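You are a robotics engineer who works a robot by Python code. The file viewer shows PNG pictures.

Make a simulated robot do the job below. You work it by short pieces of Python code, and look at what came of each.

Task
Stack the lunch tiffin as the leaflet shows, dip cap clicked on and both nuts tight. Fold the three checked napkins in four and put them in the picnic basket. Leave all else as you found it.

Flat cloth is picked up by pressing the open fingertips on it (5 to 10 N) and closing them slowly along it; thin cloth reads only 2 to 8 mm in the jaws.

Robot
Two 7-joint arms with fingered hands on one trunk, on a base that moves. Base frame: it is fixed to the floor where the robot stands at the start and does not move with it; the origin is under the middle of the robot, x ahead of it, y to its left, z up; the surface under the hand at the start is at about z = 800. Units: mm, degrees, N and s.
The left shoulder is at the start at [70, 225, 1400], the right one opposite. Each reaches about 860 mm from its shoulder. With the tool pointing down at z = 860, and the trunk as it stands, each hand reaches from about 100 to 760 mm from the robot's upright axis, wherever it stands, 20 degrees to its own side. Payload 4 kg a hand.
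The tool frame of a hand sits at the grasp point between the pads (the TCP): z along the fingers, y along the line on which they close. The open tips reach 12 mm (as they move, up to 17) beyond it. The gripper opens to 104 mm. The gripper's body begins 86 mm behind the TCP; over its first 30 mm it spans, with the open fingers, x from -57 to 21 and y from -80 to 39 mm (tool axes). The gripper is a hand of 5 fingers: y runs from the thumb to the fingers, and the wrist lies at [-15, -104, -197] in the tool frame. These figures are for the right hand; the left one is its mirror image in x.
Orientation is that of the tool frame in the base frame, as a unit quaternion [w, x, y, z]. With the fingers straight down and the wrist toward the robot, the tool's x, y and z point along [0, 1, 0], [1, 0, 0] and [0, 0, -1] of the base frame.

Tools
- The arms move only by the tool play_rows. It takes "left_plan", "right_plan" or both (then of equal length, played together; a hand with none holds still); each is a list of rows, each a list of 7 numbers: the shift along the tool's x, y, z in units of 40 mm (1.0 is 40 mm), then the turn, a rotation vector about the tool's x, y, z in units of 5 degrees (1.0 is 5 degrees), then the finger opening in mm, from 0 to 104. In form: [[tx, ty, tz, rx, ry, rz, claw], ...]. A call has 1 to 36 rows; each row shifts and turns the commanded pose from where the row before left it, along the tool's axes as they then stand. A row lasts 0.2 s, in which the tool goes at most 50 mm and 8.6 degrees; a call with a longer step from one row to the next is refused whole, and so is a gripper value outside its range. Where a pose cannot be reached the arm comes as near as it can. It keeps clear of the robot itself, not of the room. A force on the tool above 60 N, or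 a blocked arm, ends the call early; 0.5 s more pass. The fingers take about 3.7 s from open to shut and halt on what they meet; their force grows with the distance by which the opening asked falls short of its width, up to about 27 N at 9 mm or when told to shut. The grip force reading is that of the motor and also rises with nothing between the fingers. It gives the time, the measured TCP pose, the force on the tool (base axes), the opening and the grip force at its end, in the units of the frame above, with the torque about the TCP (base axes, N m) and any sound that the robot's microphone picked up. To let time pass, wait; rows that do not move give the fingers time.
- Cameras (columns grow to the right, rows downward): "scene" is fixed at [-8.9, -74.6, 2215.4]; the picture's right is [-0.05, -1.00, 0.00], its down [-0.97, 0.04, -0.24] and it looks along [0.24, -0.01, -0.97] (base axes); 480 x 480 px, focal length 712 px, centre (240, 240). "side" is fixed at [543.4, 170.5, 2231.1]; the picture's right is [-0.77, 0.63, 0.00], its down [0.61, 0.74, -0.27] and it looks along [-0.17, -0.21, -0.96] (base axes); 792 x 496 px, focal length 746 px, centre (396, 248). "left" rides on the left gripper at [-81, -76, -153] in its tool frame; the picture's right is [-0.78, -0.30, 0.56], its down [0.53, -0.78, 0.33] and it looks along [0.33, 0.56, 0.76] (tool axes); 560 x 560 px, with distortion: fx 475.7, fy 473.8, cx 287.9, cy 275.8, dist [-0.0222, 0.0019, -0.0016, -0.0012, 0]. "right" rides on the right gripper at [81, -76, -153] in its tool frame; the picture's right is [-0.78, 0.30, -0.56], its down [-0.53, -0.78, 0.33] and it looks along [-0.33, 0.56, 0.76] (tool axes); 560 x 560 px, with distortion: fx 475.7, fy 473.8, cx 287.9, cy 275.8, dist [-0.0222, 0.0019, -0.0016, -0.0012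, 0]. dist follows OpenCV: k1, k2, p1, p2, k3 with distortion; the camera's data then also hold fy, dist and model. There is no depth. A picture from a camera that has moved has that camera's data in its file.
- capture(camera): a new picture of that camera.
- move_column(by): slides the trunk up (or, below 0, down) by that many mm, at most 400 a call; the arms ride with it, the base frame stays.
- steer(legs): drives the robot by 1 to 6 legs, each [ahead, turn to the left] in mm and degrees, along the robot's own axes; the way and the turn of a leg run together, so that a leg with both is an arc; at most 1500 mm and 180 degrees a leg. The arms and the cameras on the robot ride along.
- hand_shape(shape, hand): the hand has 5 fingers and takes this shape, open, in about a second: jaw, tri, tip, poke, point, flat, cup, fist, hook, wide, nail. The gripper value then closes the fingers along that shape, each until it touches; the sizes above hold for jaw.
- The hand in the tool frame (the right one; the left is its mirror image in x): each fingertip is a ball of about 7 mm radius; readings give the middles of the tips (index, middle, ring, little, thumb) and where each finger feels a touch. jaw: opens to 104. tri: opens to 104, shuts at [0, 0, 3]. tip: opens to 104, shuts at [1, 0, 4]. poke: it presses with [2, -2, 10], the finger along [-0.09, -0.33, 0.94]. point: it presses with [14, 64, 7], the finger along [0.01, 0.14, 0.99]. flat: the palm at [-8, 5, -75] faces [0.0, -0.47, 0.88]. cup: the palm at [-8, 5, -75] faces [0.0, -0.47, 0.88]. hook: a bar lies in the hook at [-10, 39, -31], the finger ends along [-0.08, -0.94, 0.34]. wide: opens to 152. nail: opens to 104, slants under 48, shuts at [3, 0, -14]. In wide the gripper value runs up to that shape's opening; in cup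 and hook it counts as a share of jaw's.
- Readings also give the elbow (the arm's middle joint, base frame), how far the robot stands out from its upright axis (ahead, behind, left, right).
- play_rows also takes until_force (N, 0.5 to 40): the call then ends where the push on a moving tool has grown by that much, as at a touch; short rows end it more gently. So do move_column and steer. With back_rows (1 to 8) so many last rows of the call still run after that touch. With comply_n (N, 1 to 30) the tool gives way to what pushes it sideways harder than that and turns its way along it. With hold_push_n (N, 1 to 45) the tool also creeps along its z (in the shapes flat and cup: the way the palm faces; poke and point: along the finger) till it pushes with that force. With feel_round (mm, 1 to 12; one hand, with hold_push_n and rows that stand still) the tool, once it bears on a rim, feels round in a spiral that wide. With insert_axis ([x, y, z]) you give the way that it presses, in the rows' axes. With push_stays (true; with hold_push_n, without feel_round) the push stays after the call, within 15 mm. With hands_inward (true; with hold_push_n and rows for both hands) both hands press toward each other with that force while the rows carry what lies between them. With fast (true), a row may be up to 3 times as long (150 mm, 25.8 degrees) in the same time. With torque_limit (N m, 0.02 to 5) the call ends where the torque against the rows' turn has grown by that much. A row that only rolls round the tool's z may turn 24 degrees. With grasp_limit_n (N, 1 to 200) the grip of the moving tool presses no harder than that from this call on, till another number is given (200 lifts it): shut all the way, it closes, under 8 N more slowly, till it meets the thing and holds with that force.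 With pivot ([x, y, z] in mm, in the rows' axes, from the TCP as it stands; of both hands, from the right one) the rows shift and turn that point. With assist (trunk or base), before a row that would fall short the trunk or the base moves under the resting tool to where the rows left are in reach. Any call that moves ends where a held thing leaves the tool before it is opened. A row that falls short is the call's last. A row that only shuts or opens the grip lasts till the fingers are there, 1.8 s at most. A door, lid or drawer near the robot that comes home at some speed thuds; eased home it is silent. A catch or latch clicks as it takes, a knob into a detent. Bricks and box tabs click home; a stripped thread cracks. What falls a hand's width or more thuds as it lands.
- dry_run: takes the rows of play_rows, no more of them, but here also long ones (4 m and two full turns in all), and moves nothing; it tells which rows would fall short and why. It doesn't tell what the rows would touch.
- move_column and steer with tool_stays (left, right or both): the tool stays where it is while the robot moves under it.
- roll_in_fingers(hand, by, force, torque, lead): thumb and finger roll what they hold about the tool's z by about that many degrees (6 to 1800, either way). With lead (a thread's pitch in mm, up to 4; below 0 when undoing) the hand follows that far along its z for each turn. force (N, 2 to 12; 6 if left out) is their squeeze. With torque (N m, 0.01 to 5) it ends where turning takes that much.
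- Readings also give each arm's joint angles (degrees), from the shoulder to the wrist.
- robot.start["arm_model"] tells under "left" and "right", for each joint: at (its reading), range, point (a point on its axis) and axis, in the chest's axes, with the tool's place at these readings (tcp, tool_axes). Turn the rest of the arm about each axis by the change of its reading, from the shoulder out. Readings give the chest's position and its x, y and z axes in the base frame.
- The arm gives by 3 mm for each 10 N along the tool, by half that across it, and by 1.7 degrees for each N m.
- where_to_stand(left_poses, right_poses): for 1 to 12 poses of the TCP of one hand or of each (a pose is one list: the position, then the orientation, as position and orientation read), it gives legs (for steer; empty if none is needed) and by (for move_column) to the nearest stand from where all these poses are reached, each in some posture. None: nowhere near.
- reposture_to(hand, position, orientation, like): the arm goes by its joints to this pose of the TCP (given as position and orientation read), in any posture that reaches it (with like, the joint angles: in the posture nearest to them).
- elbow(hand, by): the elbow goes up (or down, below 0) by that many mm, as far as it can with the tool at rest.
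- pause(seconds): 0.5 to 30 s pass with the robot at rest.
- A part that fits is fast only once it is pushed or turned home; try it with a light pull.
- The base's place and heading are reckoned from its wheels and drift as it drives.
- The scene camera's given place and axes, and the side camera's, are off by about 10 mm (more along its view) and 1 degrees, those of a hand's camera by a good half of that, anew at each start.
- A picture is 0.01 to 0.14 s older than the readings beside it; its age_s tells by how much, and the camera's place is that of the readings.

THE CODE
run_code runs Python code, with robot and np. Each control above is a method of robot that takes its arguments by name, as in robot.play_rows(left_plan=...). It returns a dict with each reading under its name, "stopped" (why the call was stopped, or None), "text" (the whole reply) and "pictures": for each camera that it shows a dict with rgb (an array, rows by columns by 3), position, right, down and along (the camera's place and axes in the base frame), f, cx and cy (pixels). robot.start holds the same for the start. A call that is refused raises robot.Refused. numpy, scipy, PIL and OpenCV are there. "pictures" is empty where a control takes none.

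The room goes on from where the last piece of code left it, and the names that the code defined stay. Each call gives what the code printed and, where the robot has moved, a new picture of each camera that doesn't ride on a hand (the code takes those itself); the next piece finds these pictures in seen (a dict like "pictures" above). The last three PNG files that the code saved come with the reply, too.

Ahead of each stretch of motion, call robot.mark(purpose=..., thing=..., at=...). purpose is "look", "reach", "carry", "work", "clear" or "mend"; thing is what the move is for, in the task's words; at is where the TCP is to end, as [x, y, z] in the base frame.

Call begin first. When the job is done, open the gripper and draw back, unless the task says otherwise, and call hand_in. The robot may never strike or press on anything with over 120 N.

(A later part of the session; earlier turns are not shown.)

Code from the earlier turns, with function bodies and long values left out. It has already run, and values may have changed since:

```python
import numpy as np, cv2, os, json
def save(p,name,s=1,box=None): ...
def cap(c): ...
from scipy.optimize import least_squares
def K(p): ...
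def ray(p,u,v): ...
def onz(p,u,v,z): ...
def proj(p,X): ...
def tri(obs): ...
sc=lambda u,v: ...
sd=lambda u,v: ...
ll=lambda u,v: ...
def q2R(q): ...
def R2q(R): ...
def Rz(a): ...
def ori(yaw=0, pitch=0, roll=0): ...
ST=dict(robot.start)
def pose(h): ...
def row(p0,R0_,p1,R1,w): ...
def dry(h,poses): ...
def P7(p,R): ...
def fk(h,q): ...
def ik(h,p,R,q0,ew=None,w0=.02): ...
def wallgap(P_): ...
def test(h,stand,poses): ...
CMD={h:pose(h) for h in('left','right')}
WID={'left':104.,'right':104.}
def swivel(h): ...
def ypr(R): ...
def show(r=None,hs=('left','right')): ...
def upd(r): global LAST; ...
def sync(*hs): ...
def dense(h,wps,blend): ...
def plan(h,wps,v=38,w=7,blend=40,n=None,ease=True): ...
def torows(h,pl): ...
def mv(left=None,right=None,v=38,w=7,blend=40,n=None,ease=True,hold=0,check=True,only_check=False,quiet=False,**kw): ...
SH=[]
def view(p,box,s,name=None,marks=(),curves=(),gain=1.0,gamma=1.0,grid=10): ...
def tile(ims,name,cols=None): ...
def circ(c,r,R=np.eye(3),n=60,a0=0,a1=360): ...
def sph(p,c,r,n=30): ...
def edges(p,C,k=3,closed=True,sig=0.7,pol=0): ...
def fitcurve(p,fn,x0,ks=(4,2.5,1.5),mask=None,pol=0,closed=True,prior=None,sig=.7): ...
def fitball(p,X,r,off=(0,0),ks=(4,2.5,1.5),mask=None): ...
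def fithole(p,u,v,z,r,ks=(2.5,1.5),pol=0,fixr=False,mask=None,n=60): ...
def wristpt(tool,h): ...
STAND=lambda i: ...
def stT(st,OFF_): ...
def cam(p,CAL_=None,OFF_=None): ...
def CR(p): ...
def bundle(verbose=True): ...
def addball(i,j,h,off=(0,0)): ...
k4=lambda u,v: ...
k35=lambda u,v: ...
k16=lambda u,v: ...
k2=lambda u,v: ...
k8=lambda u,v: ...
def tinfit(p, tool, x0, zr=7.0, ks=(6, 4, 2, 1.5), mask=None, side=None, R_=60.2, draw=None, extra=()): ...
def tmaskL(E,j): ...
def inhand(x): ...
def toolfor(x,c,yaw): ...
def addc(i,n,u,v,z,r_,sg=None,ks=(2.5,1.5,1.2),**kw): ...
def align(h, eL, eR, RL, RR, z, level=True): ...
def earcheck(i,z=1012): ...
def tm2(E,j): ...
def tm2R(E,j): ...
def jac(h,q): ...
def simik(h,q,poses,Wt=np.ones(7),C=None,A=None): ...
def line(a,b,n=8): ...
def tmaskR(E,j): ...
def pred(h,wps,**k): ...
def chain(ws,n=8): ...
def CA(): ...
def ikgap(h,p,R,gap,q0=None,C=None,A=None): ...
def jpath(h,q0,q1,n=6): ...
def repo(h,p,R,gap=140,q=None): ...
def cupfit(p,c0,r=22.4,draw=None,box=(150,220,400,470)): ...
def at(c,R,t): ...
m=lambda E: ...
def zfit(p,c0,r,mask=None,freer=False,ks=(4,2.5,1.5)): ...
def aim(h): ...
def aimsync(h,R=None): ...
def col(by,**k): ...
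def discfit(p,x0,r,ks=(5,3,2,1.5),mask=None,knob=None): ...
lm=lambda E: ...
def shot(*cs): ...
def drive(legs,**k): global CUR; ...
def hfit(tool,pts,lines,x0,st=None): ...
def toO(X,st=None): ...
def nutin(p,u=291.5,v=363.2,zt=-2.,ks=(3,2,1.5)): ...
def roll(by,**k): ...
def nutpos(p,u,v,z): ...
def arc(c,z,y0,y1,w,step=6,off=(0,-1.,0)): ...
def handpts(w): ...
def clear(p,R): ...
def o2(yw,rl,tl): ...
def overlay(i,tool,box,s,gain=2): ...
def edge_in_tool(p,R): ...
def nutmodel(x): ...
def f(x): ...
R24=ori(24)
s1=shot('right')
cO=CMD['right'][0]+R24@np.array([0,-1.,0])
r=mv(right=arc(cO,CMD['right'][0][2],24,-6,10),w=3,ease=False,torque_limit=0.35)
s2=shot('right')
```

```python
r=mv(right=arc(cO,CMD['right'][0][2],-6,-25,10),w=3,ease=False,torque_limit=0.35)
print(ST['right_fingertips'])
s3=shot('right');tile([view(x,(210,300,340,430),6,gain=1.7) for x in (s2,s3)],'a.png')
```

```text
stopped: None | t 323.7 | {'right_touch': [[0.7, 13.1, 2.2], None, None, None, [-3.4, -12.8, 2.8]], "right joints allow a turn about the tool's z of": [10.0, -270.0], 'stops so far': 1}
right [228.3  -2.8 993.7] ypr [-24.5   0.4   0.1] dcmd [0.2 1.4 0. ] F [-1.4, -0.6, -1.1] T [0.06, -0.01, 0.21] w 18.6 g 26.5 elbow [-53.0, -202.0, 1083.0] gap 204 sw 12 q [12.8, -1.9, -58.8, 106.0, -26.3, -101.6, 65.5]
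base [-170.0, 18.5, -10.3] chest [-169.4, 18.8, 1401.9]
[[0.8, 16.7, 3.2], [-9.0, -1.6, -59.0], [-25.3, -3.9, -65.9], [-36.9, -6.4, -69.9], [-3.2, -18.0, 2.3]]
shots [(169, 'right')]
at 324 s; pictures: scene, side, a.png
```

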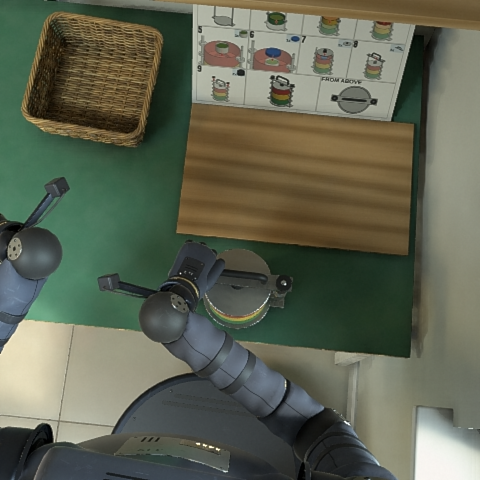

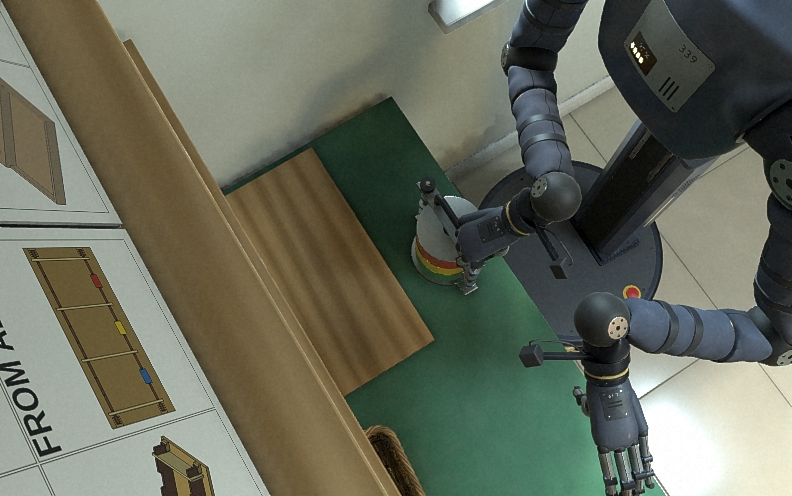

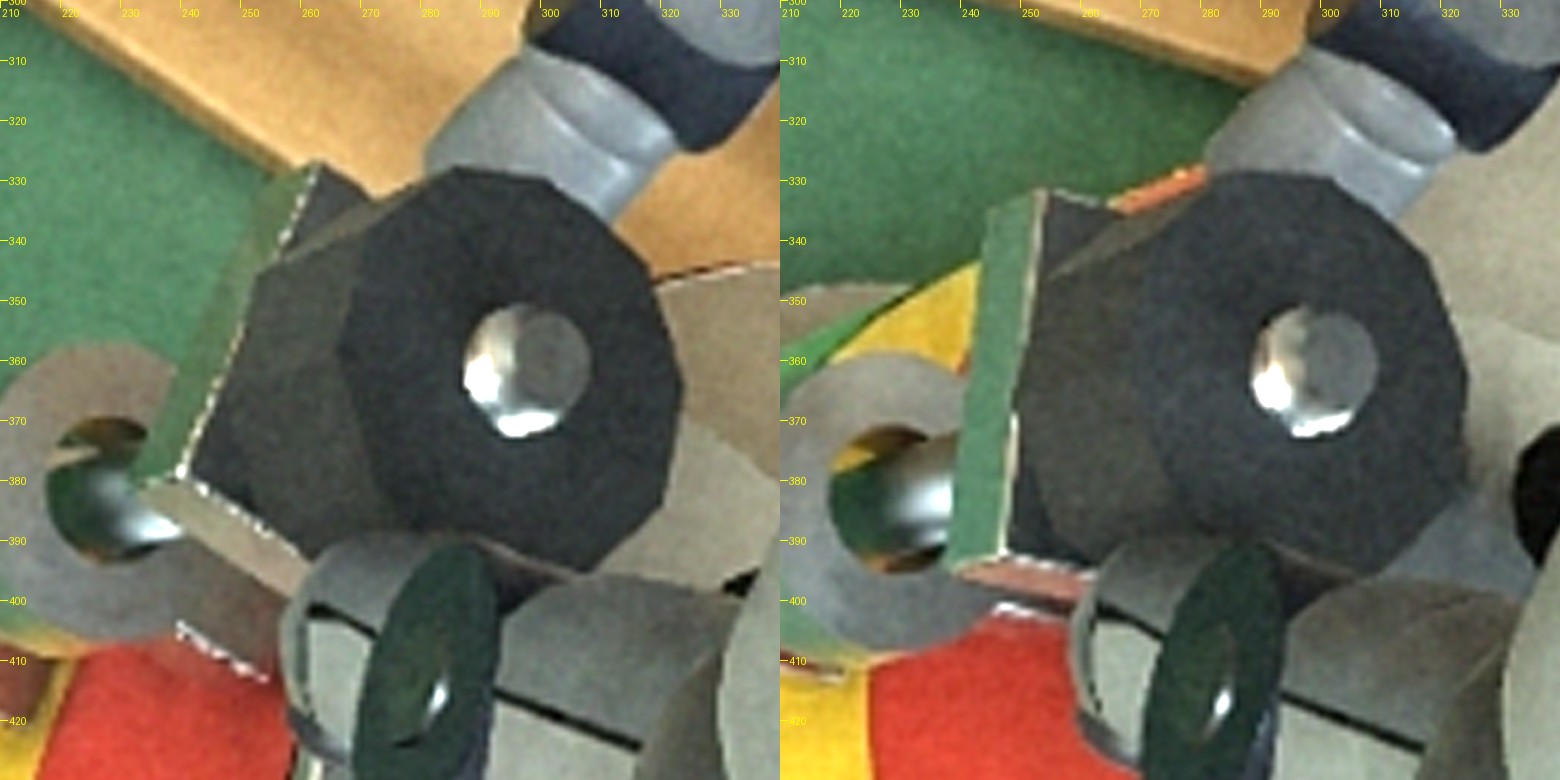

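```python
cO=np.array([227.7,-3.6,0]);zz=993.7
robot.mark(purpose='work',thing='second nut',at=[228.,-3.,zz])
r=upd(robot.play_rows(right_plan=[[0,0,0,0,0,0,38]],grasp_limit_n=27));WID['right']=38;print(ST['right_width'])
mv(right=arc(cO,zz,-25,20,38),w=8)
s1=shot('right')
r=upd(robot.play_rows(right_plan=[[0,0,0,0,0,0,10]],grasp_limit_n=27));WID['right']=10;show(r,('right',));print(ST['right_fingertips'])
s2=shot('right')
r=mv(right=arc(cO,zz,20,-24,10),w=3,ease=False,torque_limit=0.35)
print(ST['right_fingertips'])
s3=shot('right');tile([view(x,(210,300,340,430),4,gain=1.9) for x in (s1,s2,s3)],'a.png')
```

```text
40.1
stopped: None | t 327.2 | {"right joints allow a turn about the tool's z of": [50.0, -230.0], 'stops so far': 1}
right [229.3  -2.7 993.9] ypr [19.9  0.2  0.4] dcmd [0.7 0.6 0.2] F [1.1, 1.9, -0.1] T [-0.15, 0.34, -0.05] w 40.3 g 0.1 elbow [-30.0, -299.0, 1102.0] gap 111 sw 30 q [20.5, 14.1, -60.7, 113.8, 3.8, -80.1, 36.0]
base [-170.0, 18.5, -10.3] chest [-169.3, 18.3, 1401.9]
shots [(170, 'right')]
stopped: None | t 328.5 | {'left_mean force': [1.19, -1.93, 1.84], 'right_mean force': [-0.23, 1.5, -0.15], 'right_touch': [[0.2, 12.0, 3.5], None, None, None, [-0.3, -13.8, 3.1]], "right joints allow a turn about the tool's z of": [50.0, -230.0], 'stops so far': 1}
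right [228.5  -2.6 993.7] ypr [19.9  0.2  0.3] dcmd [-0.1  0.7  0. ] F [-1.8, 1.7, -0.4] T [-0.19, 0.07, -0.22] w 20.7 g 27.1 elbow [-30.0, -299.0, 1102.0] gap 111 sw 30 q [20.5, 14.1, -60.7, 113.9, 3.8, -80.1, 36.0]
base [-170.0, 18.5, -10.3] chest [-169.6, 18.4, 1401.9]
[[-0.4, 16.0, 3.8], [-8.2, -3.4, -54.3], [-24.7, -6.9, -61.9], [-36.1, -7.8, -66.7], [-0.8, -17.8, 2.2]]
shots [(171, 'right')]
stopped: stopped in row 7 (right hand): the torque grew by the amount asked; the commanded pose is now the measured one | t 331.1 | {'right_touch': [[-1.5, 11.9, 3.1], None, None, None, [-2.0, -14.7, 2.4]], "right joints allow a turn about the tool's z of": [40.0, -240.0], 'stops so far': 1, 'stopped in row 7 (right hand)': 'the torque grew by the amount asked; the commanded pose is now the measured one'}
right [229.   -1.6 993.7] ypr [ 3.7  0.3 -0.2] dcmd [0. 0. 0.] F [0.0, 2.4, -0.9] T [0.05, 0.13, 0.43] w 18.8 g 27.4 elbow [-44.0, -265.0, 1089.0] gap 143 sw 22 q [16.5, 8.6, -59.8, 112.6, -8.6, -87.7, 47.4]
base [-170.0, 18.5, -10.3] chest [-169.6, 18.6, 1402.0]
[[0.5, 15.2, 2.8], [-7.7, -3.1, -58.9], [-25.0, -3.6, -65.3], [-37.3, -6.3, -70.0], [-3.6, -18.7, 2.0]]
shots [(172, 'right')]
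at 331 s; pictures: scene, side, a.png
```

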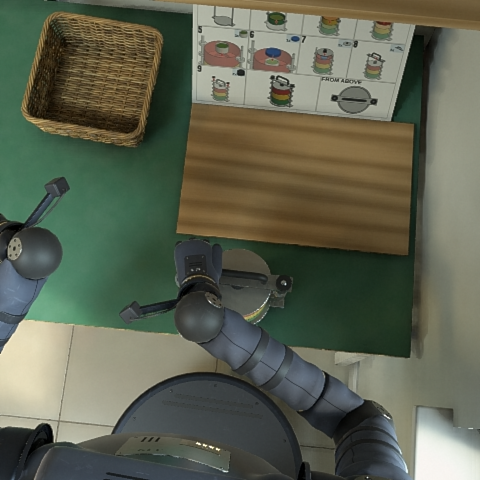

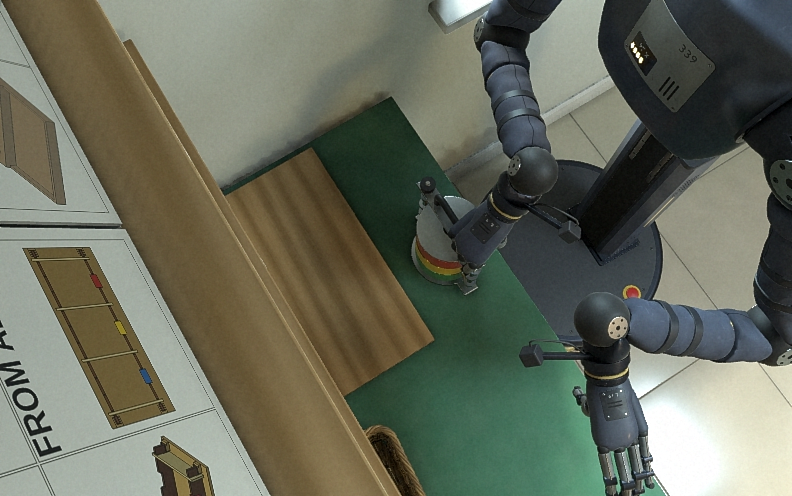

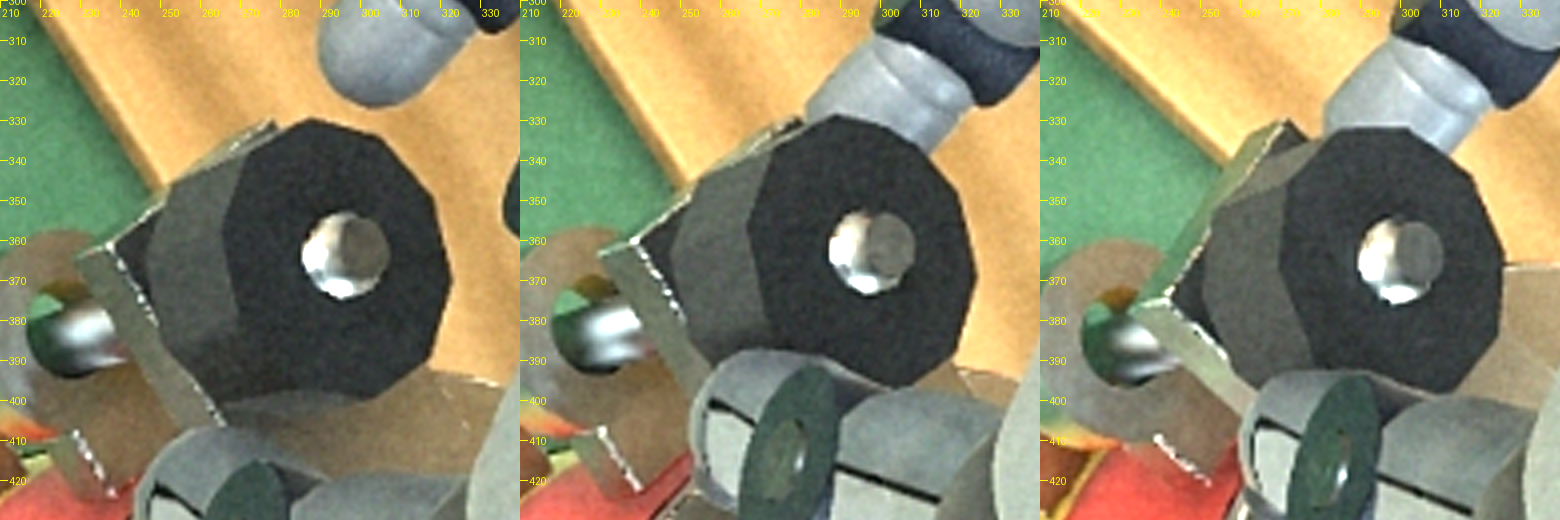

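```python
def nutang(i,u,v,z=997.):
    c=cam(i);X=onz(c,u,v,z)
    def fn(x):
        a=np.radians(x[2]+36*np.arange(11));V=np.c_[x[0]+13.8*np.cos(a),x[1]+13.8*np.sin(a),z+0*a]
        return proj(c,np.array([V[k]+(V[k+1]-V[k])*t for k in range(10) for t in np.linspace(0,1,10,endpoint=False)]))
    b=max((fitcurve(c,fn,[X[0],X[1],a0],(2.5,1.5,1.2)) for a0 in (0,9,18,27)),key=lambda t:t[1]);return b[0][:2].round(1),round(b[0][2]%36,1),round(b[1],2)
for i,uv in ((166,(292.8,362)),(167,(294,360.5)),(168,(295.5,362)),(169,(297,362.5)),(170,(294.5,364)),(171,(295.5,363)),(172,(297.5,365.5)),(132,(294,360)),(134,(299.5,367)),(141,(214.5,391.5))):
    print(i,nutang(i,*uv),ypr(SH[i]['tool'][1])[0].round(1),SH[i]['tips'][0],SH[i]['tips'][4])
```

```text
166 (array([227.3,  -7.1]), np.float64(20.4), np.float64(0.49)) 24.0 [6.6, 22.0, 3.9] [-8.1, -22.6, 2.7]
167 (array([227.4,  -6.8]), np.float64(23.3), np.float64(0.49)) 24.0 [0.8, 16.7, 3.2] [-0.5, -17.6, 2.6]
168 (array([227.1,  -7.3]), np.float64(0.3), np.float64(0.47)) -5.9 [0.8, 16.7, 3.2] [-2.3, -17.7, 3.1]
169 (array([227.1,  -7.1]), np.float64(16.2), np.float64(0.4)) -24.5 [0.8, 16.7, 3.2] [-3.2, -18.0, 2.3]
170 (array([227.4,  -7. ]), np.float64(20.2), np.float64(0.47)) 19.9 [-0.1, 27.8, 4.8] [-0.5, -26.8, 2.5]
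171 (array([227.6,  -6.9]), np.float64(21.7), np.float64(0.6)) 19.9 [-0.4, 16.0, 3.8] [-0.8, -17.8, 2.2]
172 (array([227.5,  -7.2]), np.float64(15.2), np.float64(0.56)) 3.7 [0.5, 15.2, 2.8] [-3.6, -18.7, 2.0]
132 (array([ 202.5, -165.3]), np.float64(25.5), np.float64(0.5)) 13.6 [-0.6, 16.7, 2.9] [1.1, -18.7, 2.3]
134 (array([ 202.3, -164.9]), np.float64(25.3), np.float64(0.52)) -13.6 [1.2, 15.8, 2.3] [-6.5, -19.3, 1.7]
141 (array([ 201.5, -164.8]), np.float64(34.2), np.float64(0.53)) -14.3 [-0.5, 30.3, 3.4] [0.3, -32.2, 3.4]
at 331 s; pictures: none, as the robot has not moved
```

```python
ims=[]
for i,uv in ((129,(299,364)),(132,(294,360)),(134,(299.5,367)),(141,(214.5,391.5)),(169,(297,362.5)),(170,(294.5,364)),(171,(295.5,363)),(172,(297.5,365.5))):
    xy,a,qq=nutang(i,*uv);aa=np.radians(a+36*np.arange(10));V=np.c_[xy[0]+13.8*np.cos(aa),xy[1]+13.8*np.sin(aa),997+0*aa]
    R_=50 if i!=141 else 36;print(i,a,qq)
    ims.append(view(SH[i],(uv[0]-R_-6,uv[1]-R_,uv[0]+R_-6,uv[1]+R_),195/R_,gain=2.2,marks=proj(cam(i),V),grid=0))
tile(ims,'a.png',4)
```

```text
129 25.5 0.5
132 25.5 0.5
134 25.3 0.52
141 34.2 0.53
169 16.2 0.4
170 20.2 0.47
171 21.7 0.6
172 15.2 0.56
at 331 s; pictures: a.png
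```

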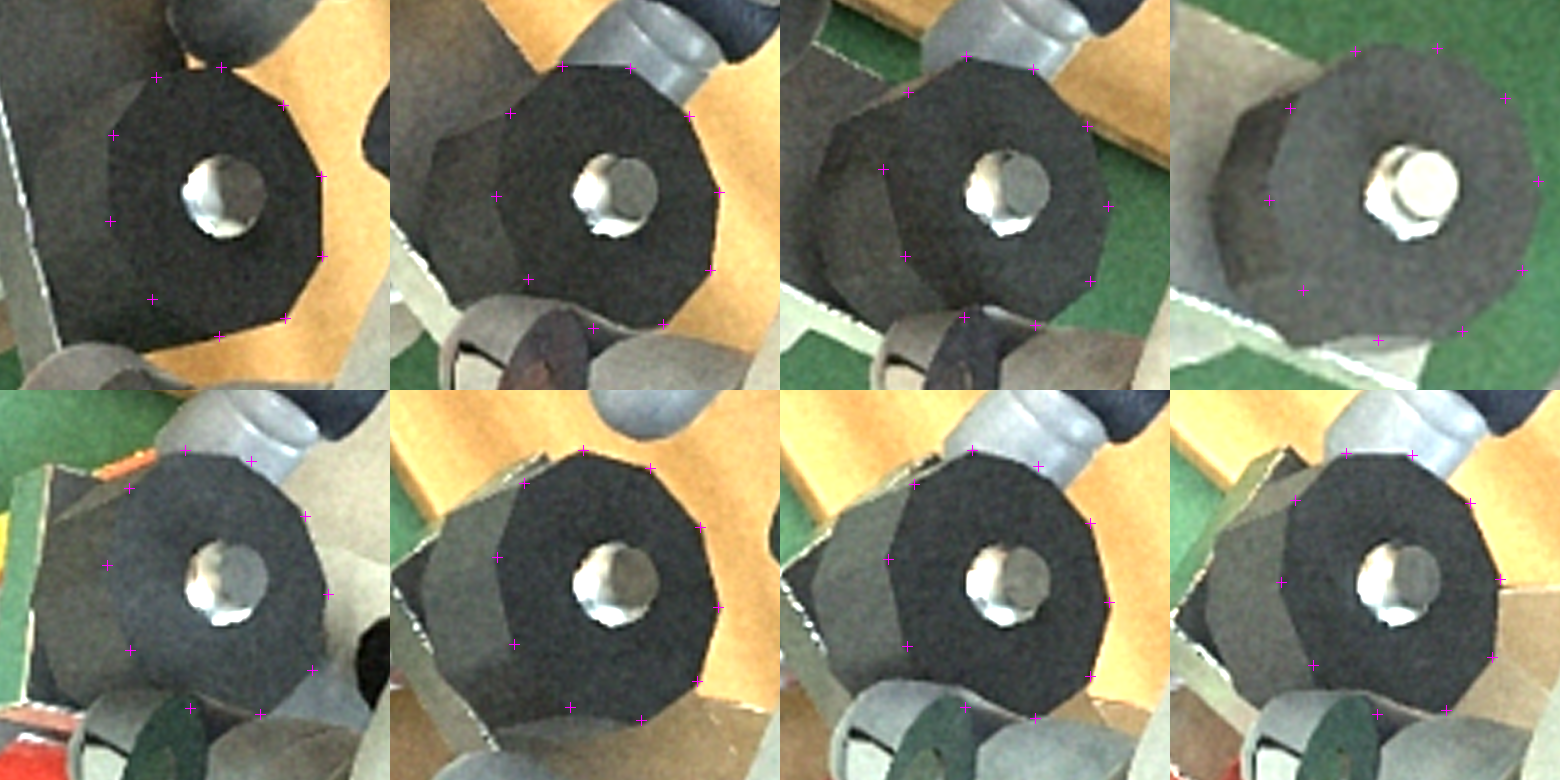

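```python
robot.mark(purpose='work',thing='second nut',at=[228.,-3.,zz])
r=mv(right=arc(cO,zz,3.7,-10,10,step=3),w=2,ease=False,torque_limit=0.3)
print(ST['right_fingertips'],r.get('sound'),r.get('sounds'))
s4=shot('right');print(nutang(s4['id'],298.5,366))
tile([view(x,(240,310,340,410),7,gain=1.9) for x in (s3,s4)],'a.png')
```

```text
stopped: stopped in row 7 (right hand): the torque grew by the amount asked; the commanded pose is now the measured one | t 333.3 | {'right_touch': [[0.9, 14.0, 3.2], None, None, None, [-3.9, -13.9, 2.1]], "right joints allow a turn about the tool's z of": [20.0, -260.0], 'stops so far': 1, 'stopped in row 7 (right hand)': 'the torque grew by the amount asked; the commanded pose is now the measured one'}
right [229.2  -1.8 993.7] ypr [-8.   0.2 -0.3] dcmd [0. 0. 0.] F [2.9, 1.8, -1.5] T [0.22, 0.01, 0.62] w 19.2 g 27.1 elbow [-51.0, -238.0, 1084.0] gap 169 sw 17 q [14.2, 4.1, -59.2, 110.5, -16.8, -93.5, 54.8]
base [-170.0, 18.5, -10.3] chest [-168.9, 18.6, 1401.9]
[[1.1, 16.0, 3.0], [-7.7, -3.1, -58.9], [-25.0, -3.6, -65.3], [-37.3, -6.3, -70.0], [-6.1, -18.3, 1.2]] None None
shots [(173, 'right')]
(array([227.5,  -7.1]), np.float64(17.4), np.float64(0.53))
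at 333 s; pictures: scene, side, a.png
```

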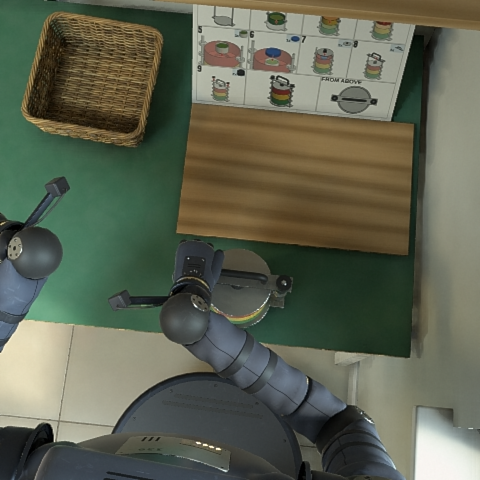

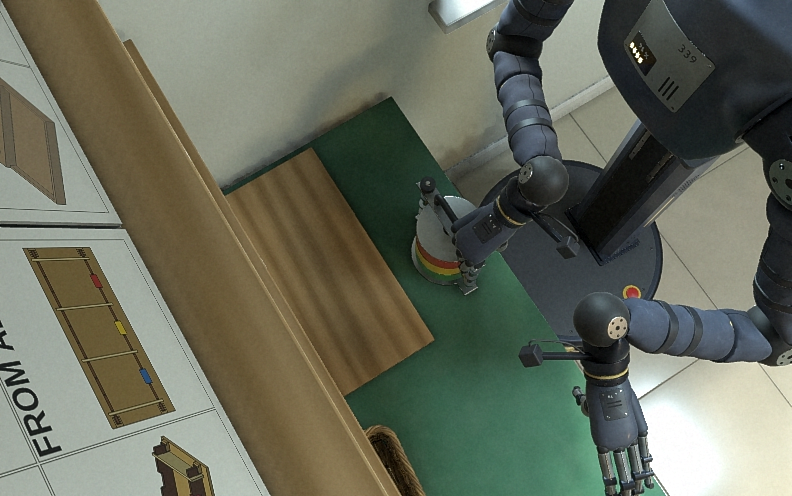

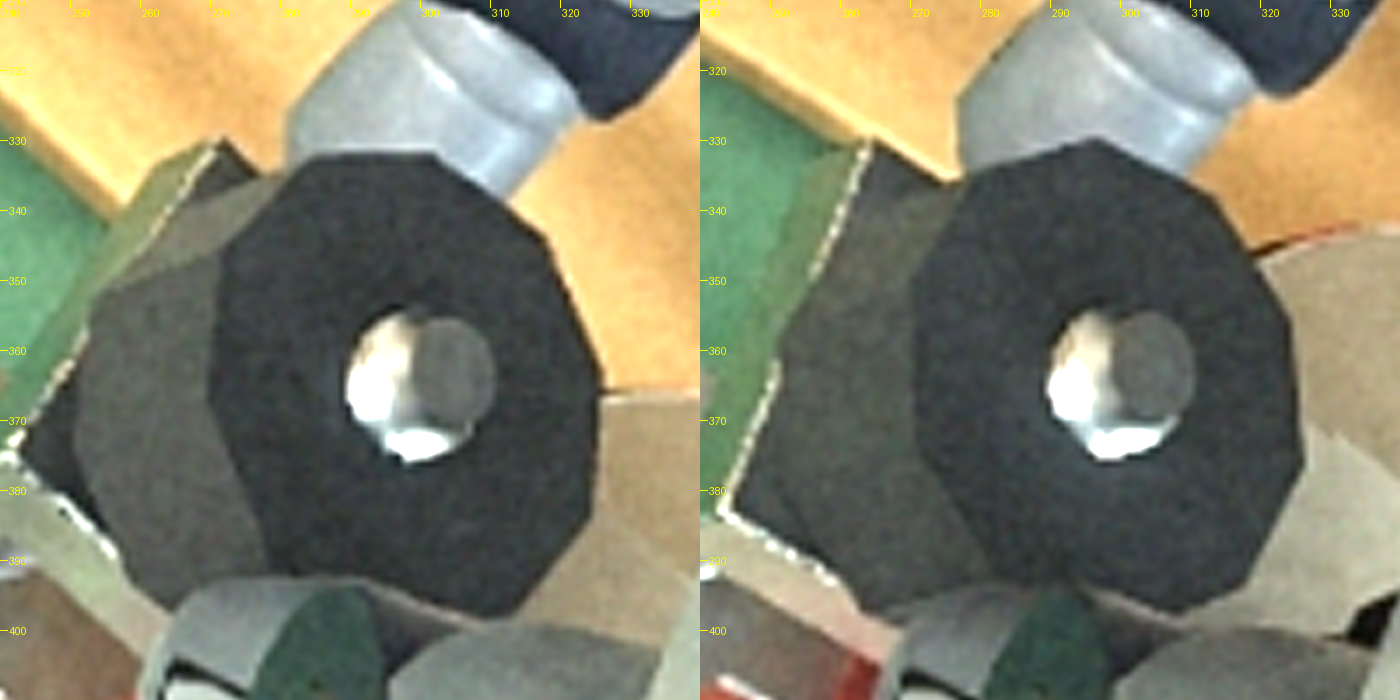

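```python
robot.mark(purpose='clear',thing='second nut',at=[229.,-2.,1060.])
r=upd(robot.play_rows(right_plan=[[0,0,0,0,0,0,10]],grasp_limit_n=6));show(r,('right',));print(ST['right_fingertips'])
s5=shot('right');print(nutang(s5['id'],297,365))
r=upd(robot.play_rows(right_plan=[[0,0,0,0,0,0,46]]));WID['right']=46;show(r,('right',))
s6=shot('right');print(nutang(s6['id'],296,364))
tile([view(x,(240,310,340,410),7,gain=1.9) for x in (s5,s6)],'a.png')
```

```text
stopped: None | t 333.9 | {'left_mean force': [0.52, -0.93, 0.9], 'right_mean force': [2.03, -2.13, -0.6], 'right_touch': [[0.2, 11.7, 2.7], None, None, None, [2.5, -13.5, 2.2]], "right joints allow a turn about the tool's z of": [20.0, -260.0], 'stops so far': 1}
right [227.7  -7.9 993.6] ypr [-8.8  0.1 -0.1] dcmd [-1.5 -6.1 -0.1] F [1.3, -5.0, -0.1] T [0.06, 0.31, 0.1] w 20.3 g 9.6 elbow [-52.0, -239.0, 1084.0] gap 168 sw 17 q [14.2, 4.3, -59.0, 110.6, -17.0, -94.0, 55.0]
base [-170.0, 18.5, -10.4] chest [-170.4, 15.5, 1401.9]
[[0.2, 15.9, 3.7], [-7.7, -3.1, -58.9], [-25.0, -3.6, -65.3], [-36.8, -4.9, -70.6], [0.0, -17.7, 1.8]]
shots [(174, 'right')]
(array([224.8, -12. ]), np.float64(31.0), np.float64(0.41))
stopped: None | t 335.8 | {'left_mean force': [-0.93, -1.79, 1.03], 'right_mean force': [1.63, -1.69, -1.51], "right joints allow a turn about the tool's z of": [30.0, -260.0], 'stops so far': 1}
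right [228.3  -6.  993.1] ypr [-8.8  0.2 -0. ] dcmd [-0.9 -4.2 -0.6] F [2.3, -0.7, -2.0] T [0.05, 0.19, -0.02] w 45.8 g 0.1 elbow [-52.0, -239.0, 1084.0] gap 168 sw 17 q [14.1, 4.4, -59.0, 110.7, -17.0, -93.9, 55.0]
base [-170.0, 18.5, -10.3] chest [-169.4, 18.4, 1401.9]
shots [(175, 'right')]
(array([225.5,  -9.5]), np.float64(19.2), np.float64(0.43))
at 336 s; pictures: scene, side, a.png
```

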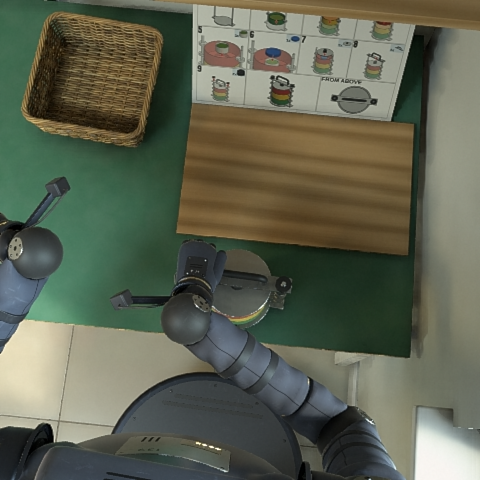

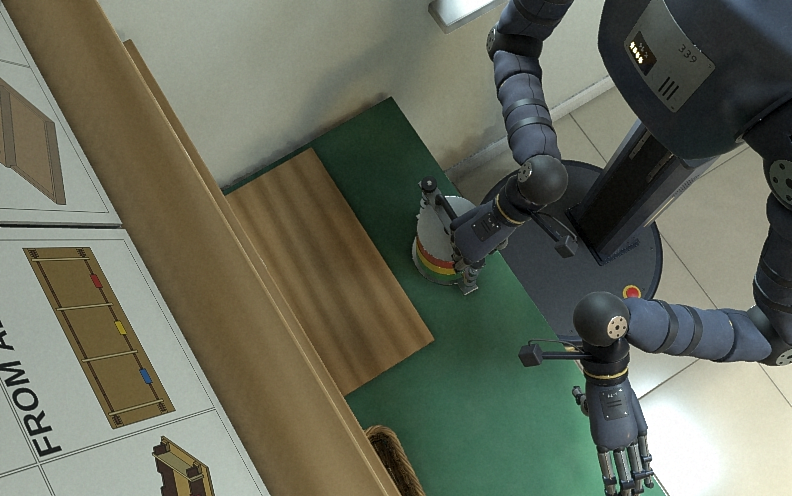

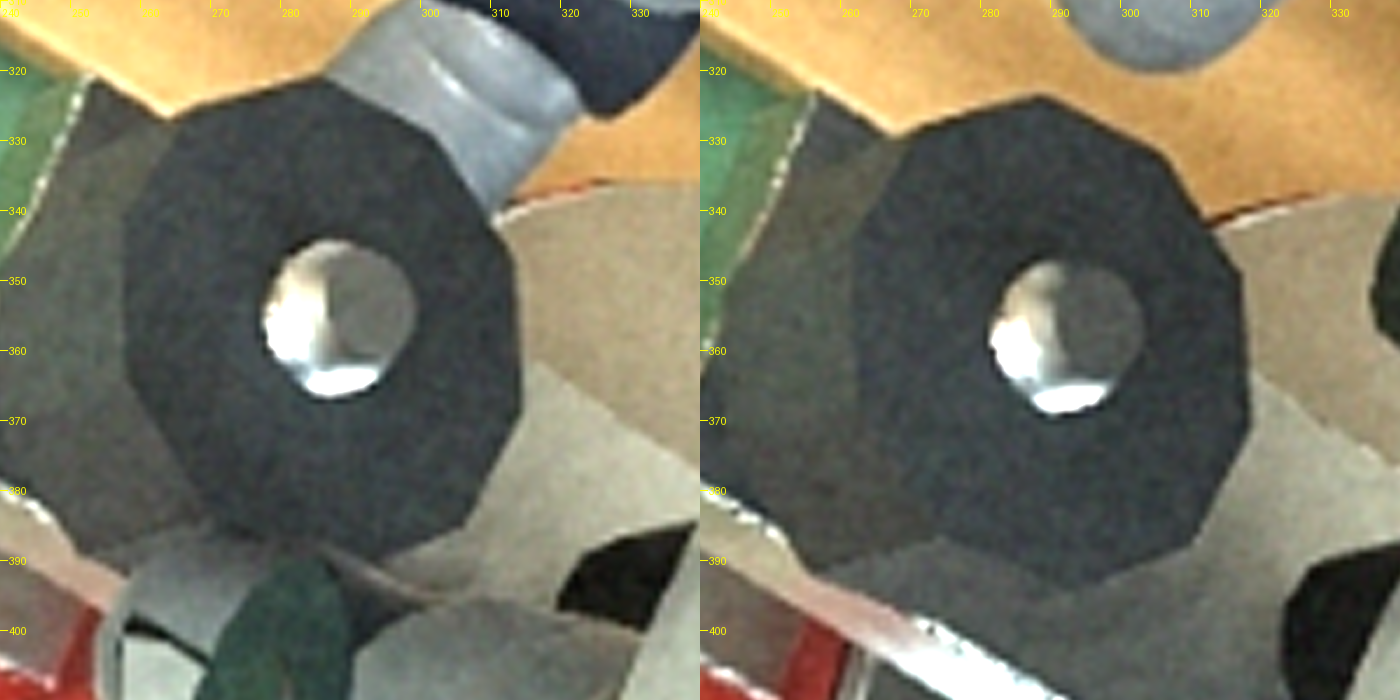

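```python
print(nutang(174,286,356),nutang(175,290,358.5))
s=shot('scene','side')
tile([view(SH[i],(195,235,305,335),6,gain=1.8) for i in (163,s[0]['id'])]+[view(SH[i],(400,165,510,305),4.3,gain=1.8) for i in (162,s[1]['id'])],'a.png',2)
```

```text
(array([227.5,  -6.9]), np.float64(16.2), np.float64(0.5)) (array([227.4,  -7. ]), np.float64(15.7), np.float64(0.47))
shots [(176, 'scene'), (177, 'side')]
at 336 s; pictures: a.png
```

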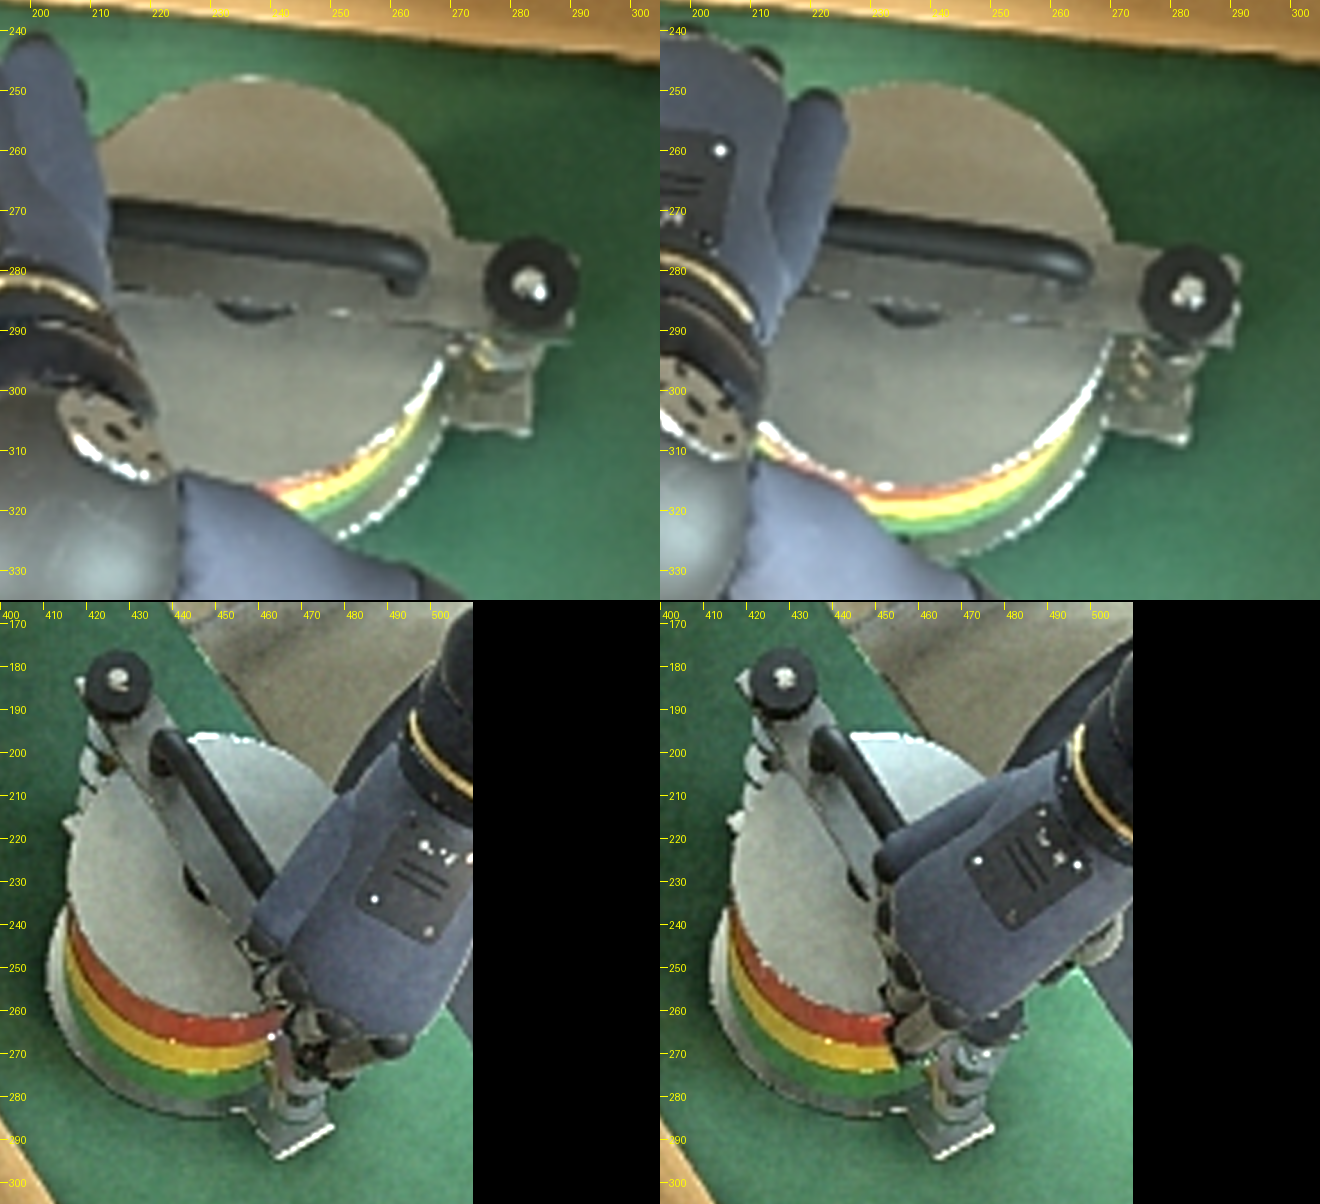

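```python
aimsync('right');p0,R0=CMD['right'];print(p0,ypr(R0))
c=cam(176);n1=onz(c,283,283.3,1001);n1b=onz(cam(177),428.8,182.8,1001);print(n1,n1b,toO(n1))
N1=toO((n1+n1b)/2)
for yw in (0,-8):
    Ry=ori(yw);g=at([N1[0],N1[1],993.8],Ry,np.array([0,-1.,0]))
    wps=[(p0+[0,0,52],R0,46),(g+[0,0,52],Ry,46),(g+[0,0,25],Ry,44)]
    pred('right',wps,blend=20)
```

```text
[228.4  -2.9 993.9] [-8.8  0.2 -0. ]
[ 199.  -163.8 1001. ] [ 200.7 -163.1 1001. ] [ 199.9 -160.7 1001. ]
pred gaps [175, 179, 148, 113, 78, 42, 23, 22] end q [  7.4  30.5 -41.5 130.7   4.4 -84.9  41.6] elbow [-115.4 -378.  1115.3]
pred gaps [175, 179, 152, 121, 90, 58, 41, 39] end q [  6.8  27.2 -42.2 130.4  -1.8 -89.8  47.1] elbow [-114.6 -360.8 1106.3]
at 336 s; pictures: scene, side
```

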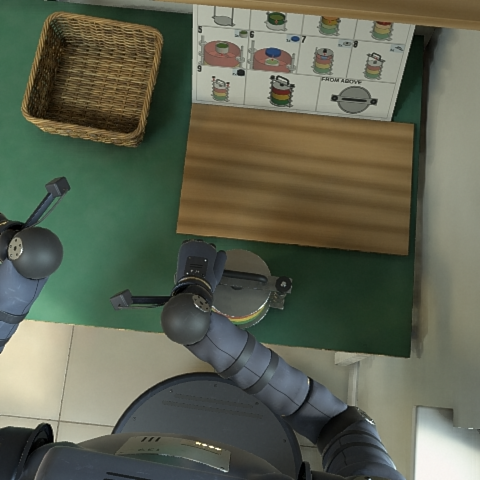

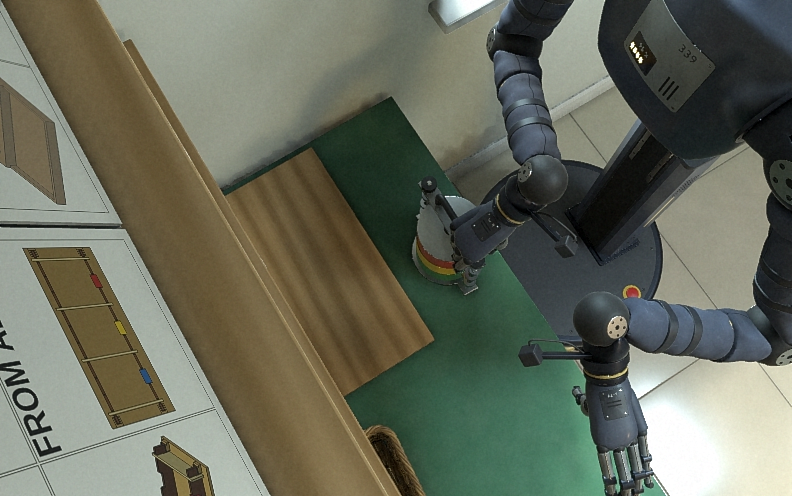

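```python
robot.mark(purpose='clear',thing='second nut',at=list(map(float,p0+[0,0,58])))
mv(right=[(p0+[0,0,58],R0,46)],quiet=True)
Ry=ori(-4);g=at([N1[0],N1[1],993.8],Ry,np.array([0,-1.,0]));H=g+[0,0,46]
q1,e=ikgap('right',H,Ry,125);print(q1.round(0),e);q0=np.array(ST['right_joint angles']);C,A=CA()
Z=[]
for t in np.linspace(0,1,9):
    p,R,pts=fk('right',q0+(q1-q0)*t);e_=C+A@pts[3];Z.append((C+A@p)[2]);print((C+A@p).round(0),ypr(A@R).round(0),'elbow',e_.round(0),round(wallgap(e_)))
if min(Z[1:7])>1041 and e<1:
    robot.mark(purpose='reach',thing='first nut',at=list(map(float,g)))
    repo('right',H,Ry,q=q1)
    s=shot('right');c=cam(s);u,v=proj(c,[[(n1[0]+n1b[0])/2,(n1[1]+n1b[1])/2,997]])[0];print(u,v,nutang(s['id'],u,v))
    view(s,(u-60,v-50,u+60,v+50),7,'a.png',gain=2,marks=[(u,v)])
```

```text
[ -3.  11. -26. 133.  -6. -91.  22.] 0.00011954418947813385
[ 228.   -2. 1052.] [-9.  0. -0.] elbow [ -30. -220. 1090.] 189
[ 227.  -18. 1049.] [-8. -1. -1.] elbow [ -44. -226. 1086.] 182
[ 225.  -36. 1046.] [-7. -2. -2.] elbow [ -59. -232. 1082.] 174
[ 223.  -54. 1044.] [-7. -2. -2.] elbow [ -74. -238. 1079.] 166
[ 220.  -74. 1041.] [-6. -2. -2.] elbow [ -89. -244. 1077.] 158
[ 216.  -94. 1040.] [-6. -2. -2.] elbow [-104. -251. 1075.] 149
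[ 212. -116. 1039.] [-5. -2. -2.] elbow [-119. -257. 1075.] 141
[ 207. -138. 1039.] [-5. -1. -1.] elbow [-134. -263. 1075.] 133
[ 202. -160. 1040.] [-4. -0.  0.] elbow [-149. -269. 1076.] 125
at 337 s; pictures: scene, side
```

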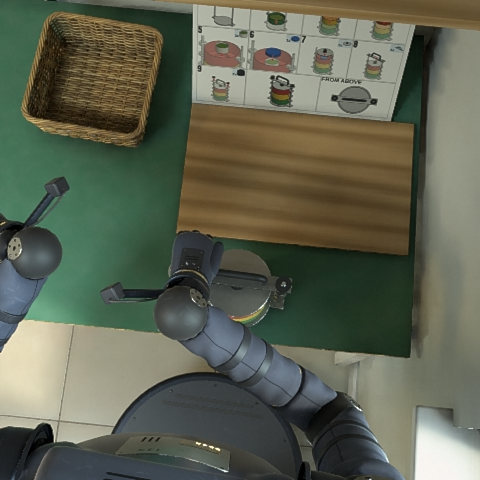

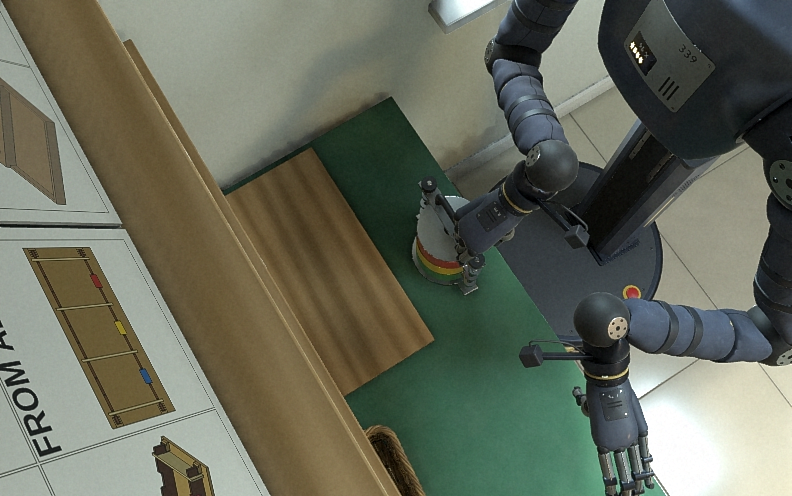

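```python
H=g+[0,0,56]
robot.mark(purpose='reach',thing='first nut',at=list(map(float,g)))
repo('right',H,Ry,125)
s=shot('right');c=cam(s);u,v=proj(c,[[(n1[0]+n1b[0])/2,(n1[1]+n1b[1])/2,997]])[0];na=nutang(s['id'],u,v);print(u,v,na)
aa=np.radians(na[1]+36*np.arange(10));V=np.c_[na[0][0]+13.8*np.cos(aa),na[0][1]+13.8*np.sin(aa),997+0*aa]
view(s,(u-45,v-40,u+45,v+40),10,'a.png',gain=2,marks=proj(c,V))
```

```text
stopped: None | t 338.6 | {'stops so far': 1}
right [ 201.9 -160.2 1049.4] ypr [-4. -0. -0.] dcmd [ 0.2  0.2 -0.4] F [-0.3, 2.1, -1.3] T [-0.23, -0.18, -0.33] w 46.0 g 0.1 elbow [-142.0, -269.0, 1076.0] gap 126 sw 11 q [-2.0, 10.9, -26.4, 134.2, -5.3, -93.2, 21.9]
base [-170.0, 18.5, -10.3] chest [-169.2, 18.5, 1401.7]
shots [(178, 'right')]
227.5967591587304 384.1491620340597 (array([ 200.5, -164.3]), np.float64(20.6), np.float64(0.51))
at 339 s; pictures: scene, side, a.png
```

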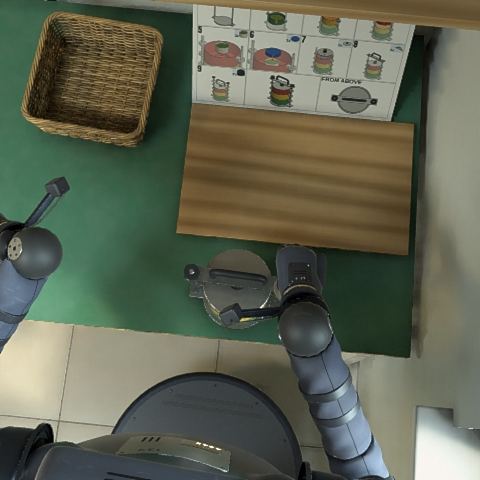

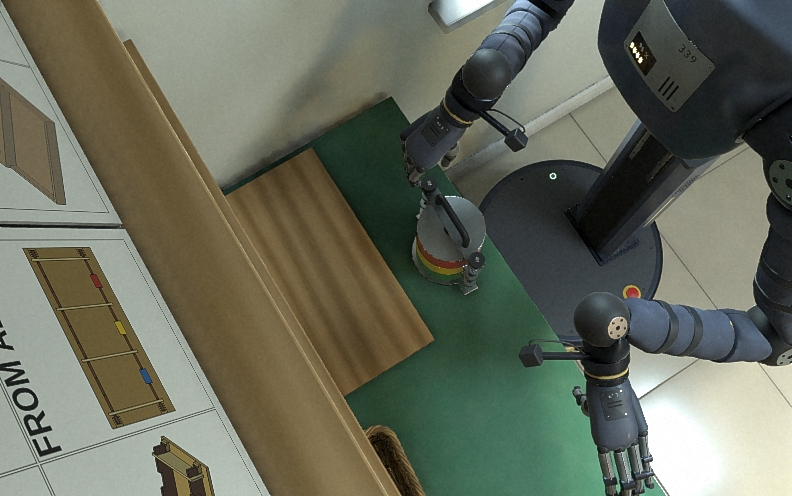

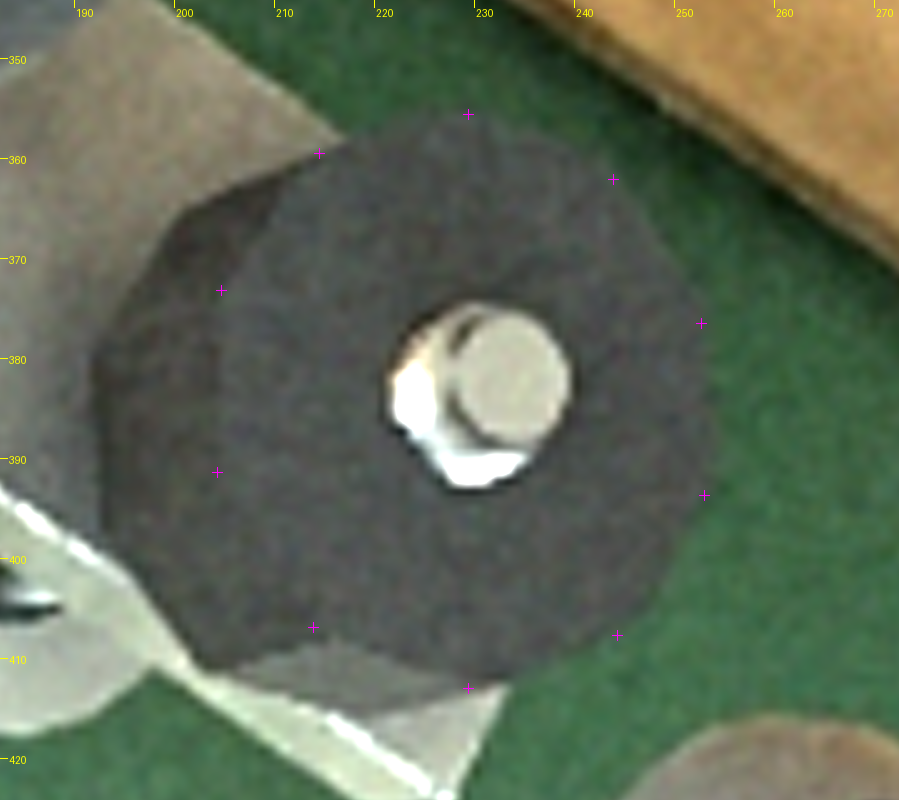

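```python
from scipy.ndimage import map_coordinates
def radial(i,xy,z=997.):
    c=cam(i);im=np.asarray(SH[i]['rgb'],float);g_=im[...,1]-(im[...,0]+im[...,2])/2
    out=[]
    for a in np.arange(-190,80,2.):
        rs=np.arange(10.5,17,.05);X=np.c_[xy[0]+rs*np.cos(np.radians(a)),xy[1]+rs*np.sin(np.radians(a)),z+0*rs];uv=proj(c,X)
        v=map_coordinates(g_,[uv[:,1]-.0,uv[:,0]-.0],order=1)
        lo,hi=v[:25].mean(),v[-25:].mean()
        if hi-lo>12: out.append((a,rs[-1]-np.sum((v-lo)/(hi-lo))*.05))
    return np.array(out)
for i,xy in ((141,(201.5,-164.8)),(178,(200.5,-164.3))):
    D=radial(i,xy)
    def f(x): 
        ph=np.radians((D[:,0]-x[3])%36-18);return x[2]*np.cos(np.radians(18))/np.cos(ph)+x[0]*np.cos(np.radians(D[:,0]))+x[1]*np.sin(np.radians(D[:,0]))-D[:,1]
    sols=sorted([(round(s_.cost,3),round(s_.x[3]%36,1)) for s_ in (least_squares(f,[0,0,13.8,a0],loss='soft_l1',f_scale=.2) for a0 in range(0,36,6))]);print(i,len(D),D[[0,-1],0],sols)
tile([view(SH[141],(175,355,250,425),10,gain=2),view(SH[178],(185,345,265,420),9.3,gain=2)],'a.png')
```

```text
141 109 [-164.   52.] [(np.float64(2.239), np.float64(27.2)), (np.float64(2.239), np.float64(27.2)), (np.float64(2.239), np.float64(27.2)), (np.float64(2.239), np.float64(27.2)), (np.float64(2.239), np.float64(27.2)), (np.float64(5.147), np.float64(7.2))]
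178 75 [-156.   52.] [(np.float64(1.397), np.float64(25.5)), (np.float64(1.397), np.float64(25.5)), (np.float64(1.397), np.float64(25.5)), (np.float64(1.4), np.float64(26.3)), (np.float64(1.4), np.float64(26.3)), (np.float64(1.4), np.float64(26.3))]
at 339 s; pictures: a.png
```

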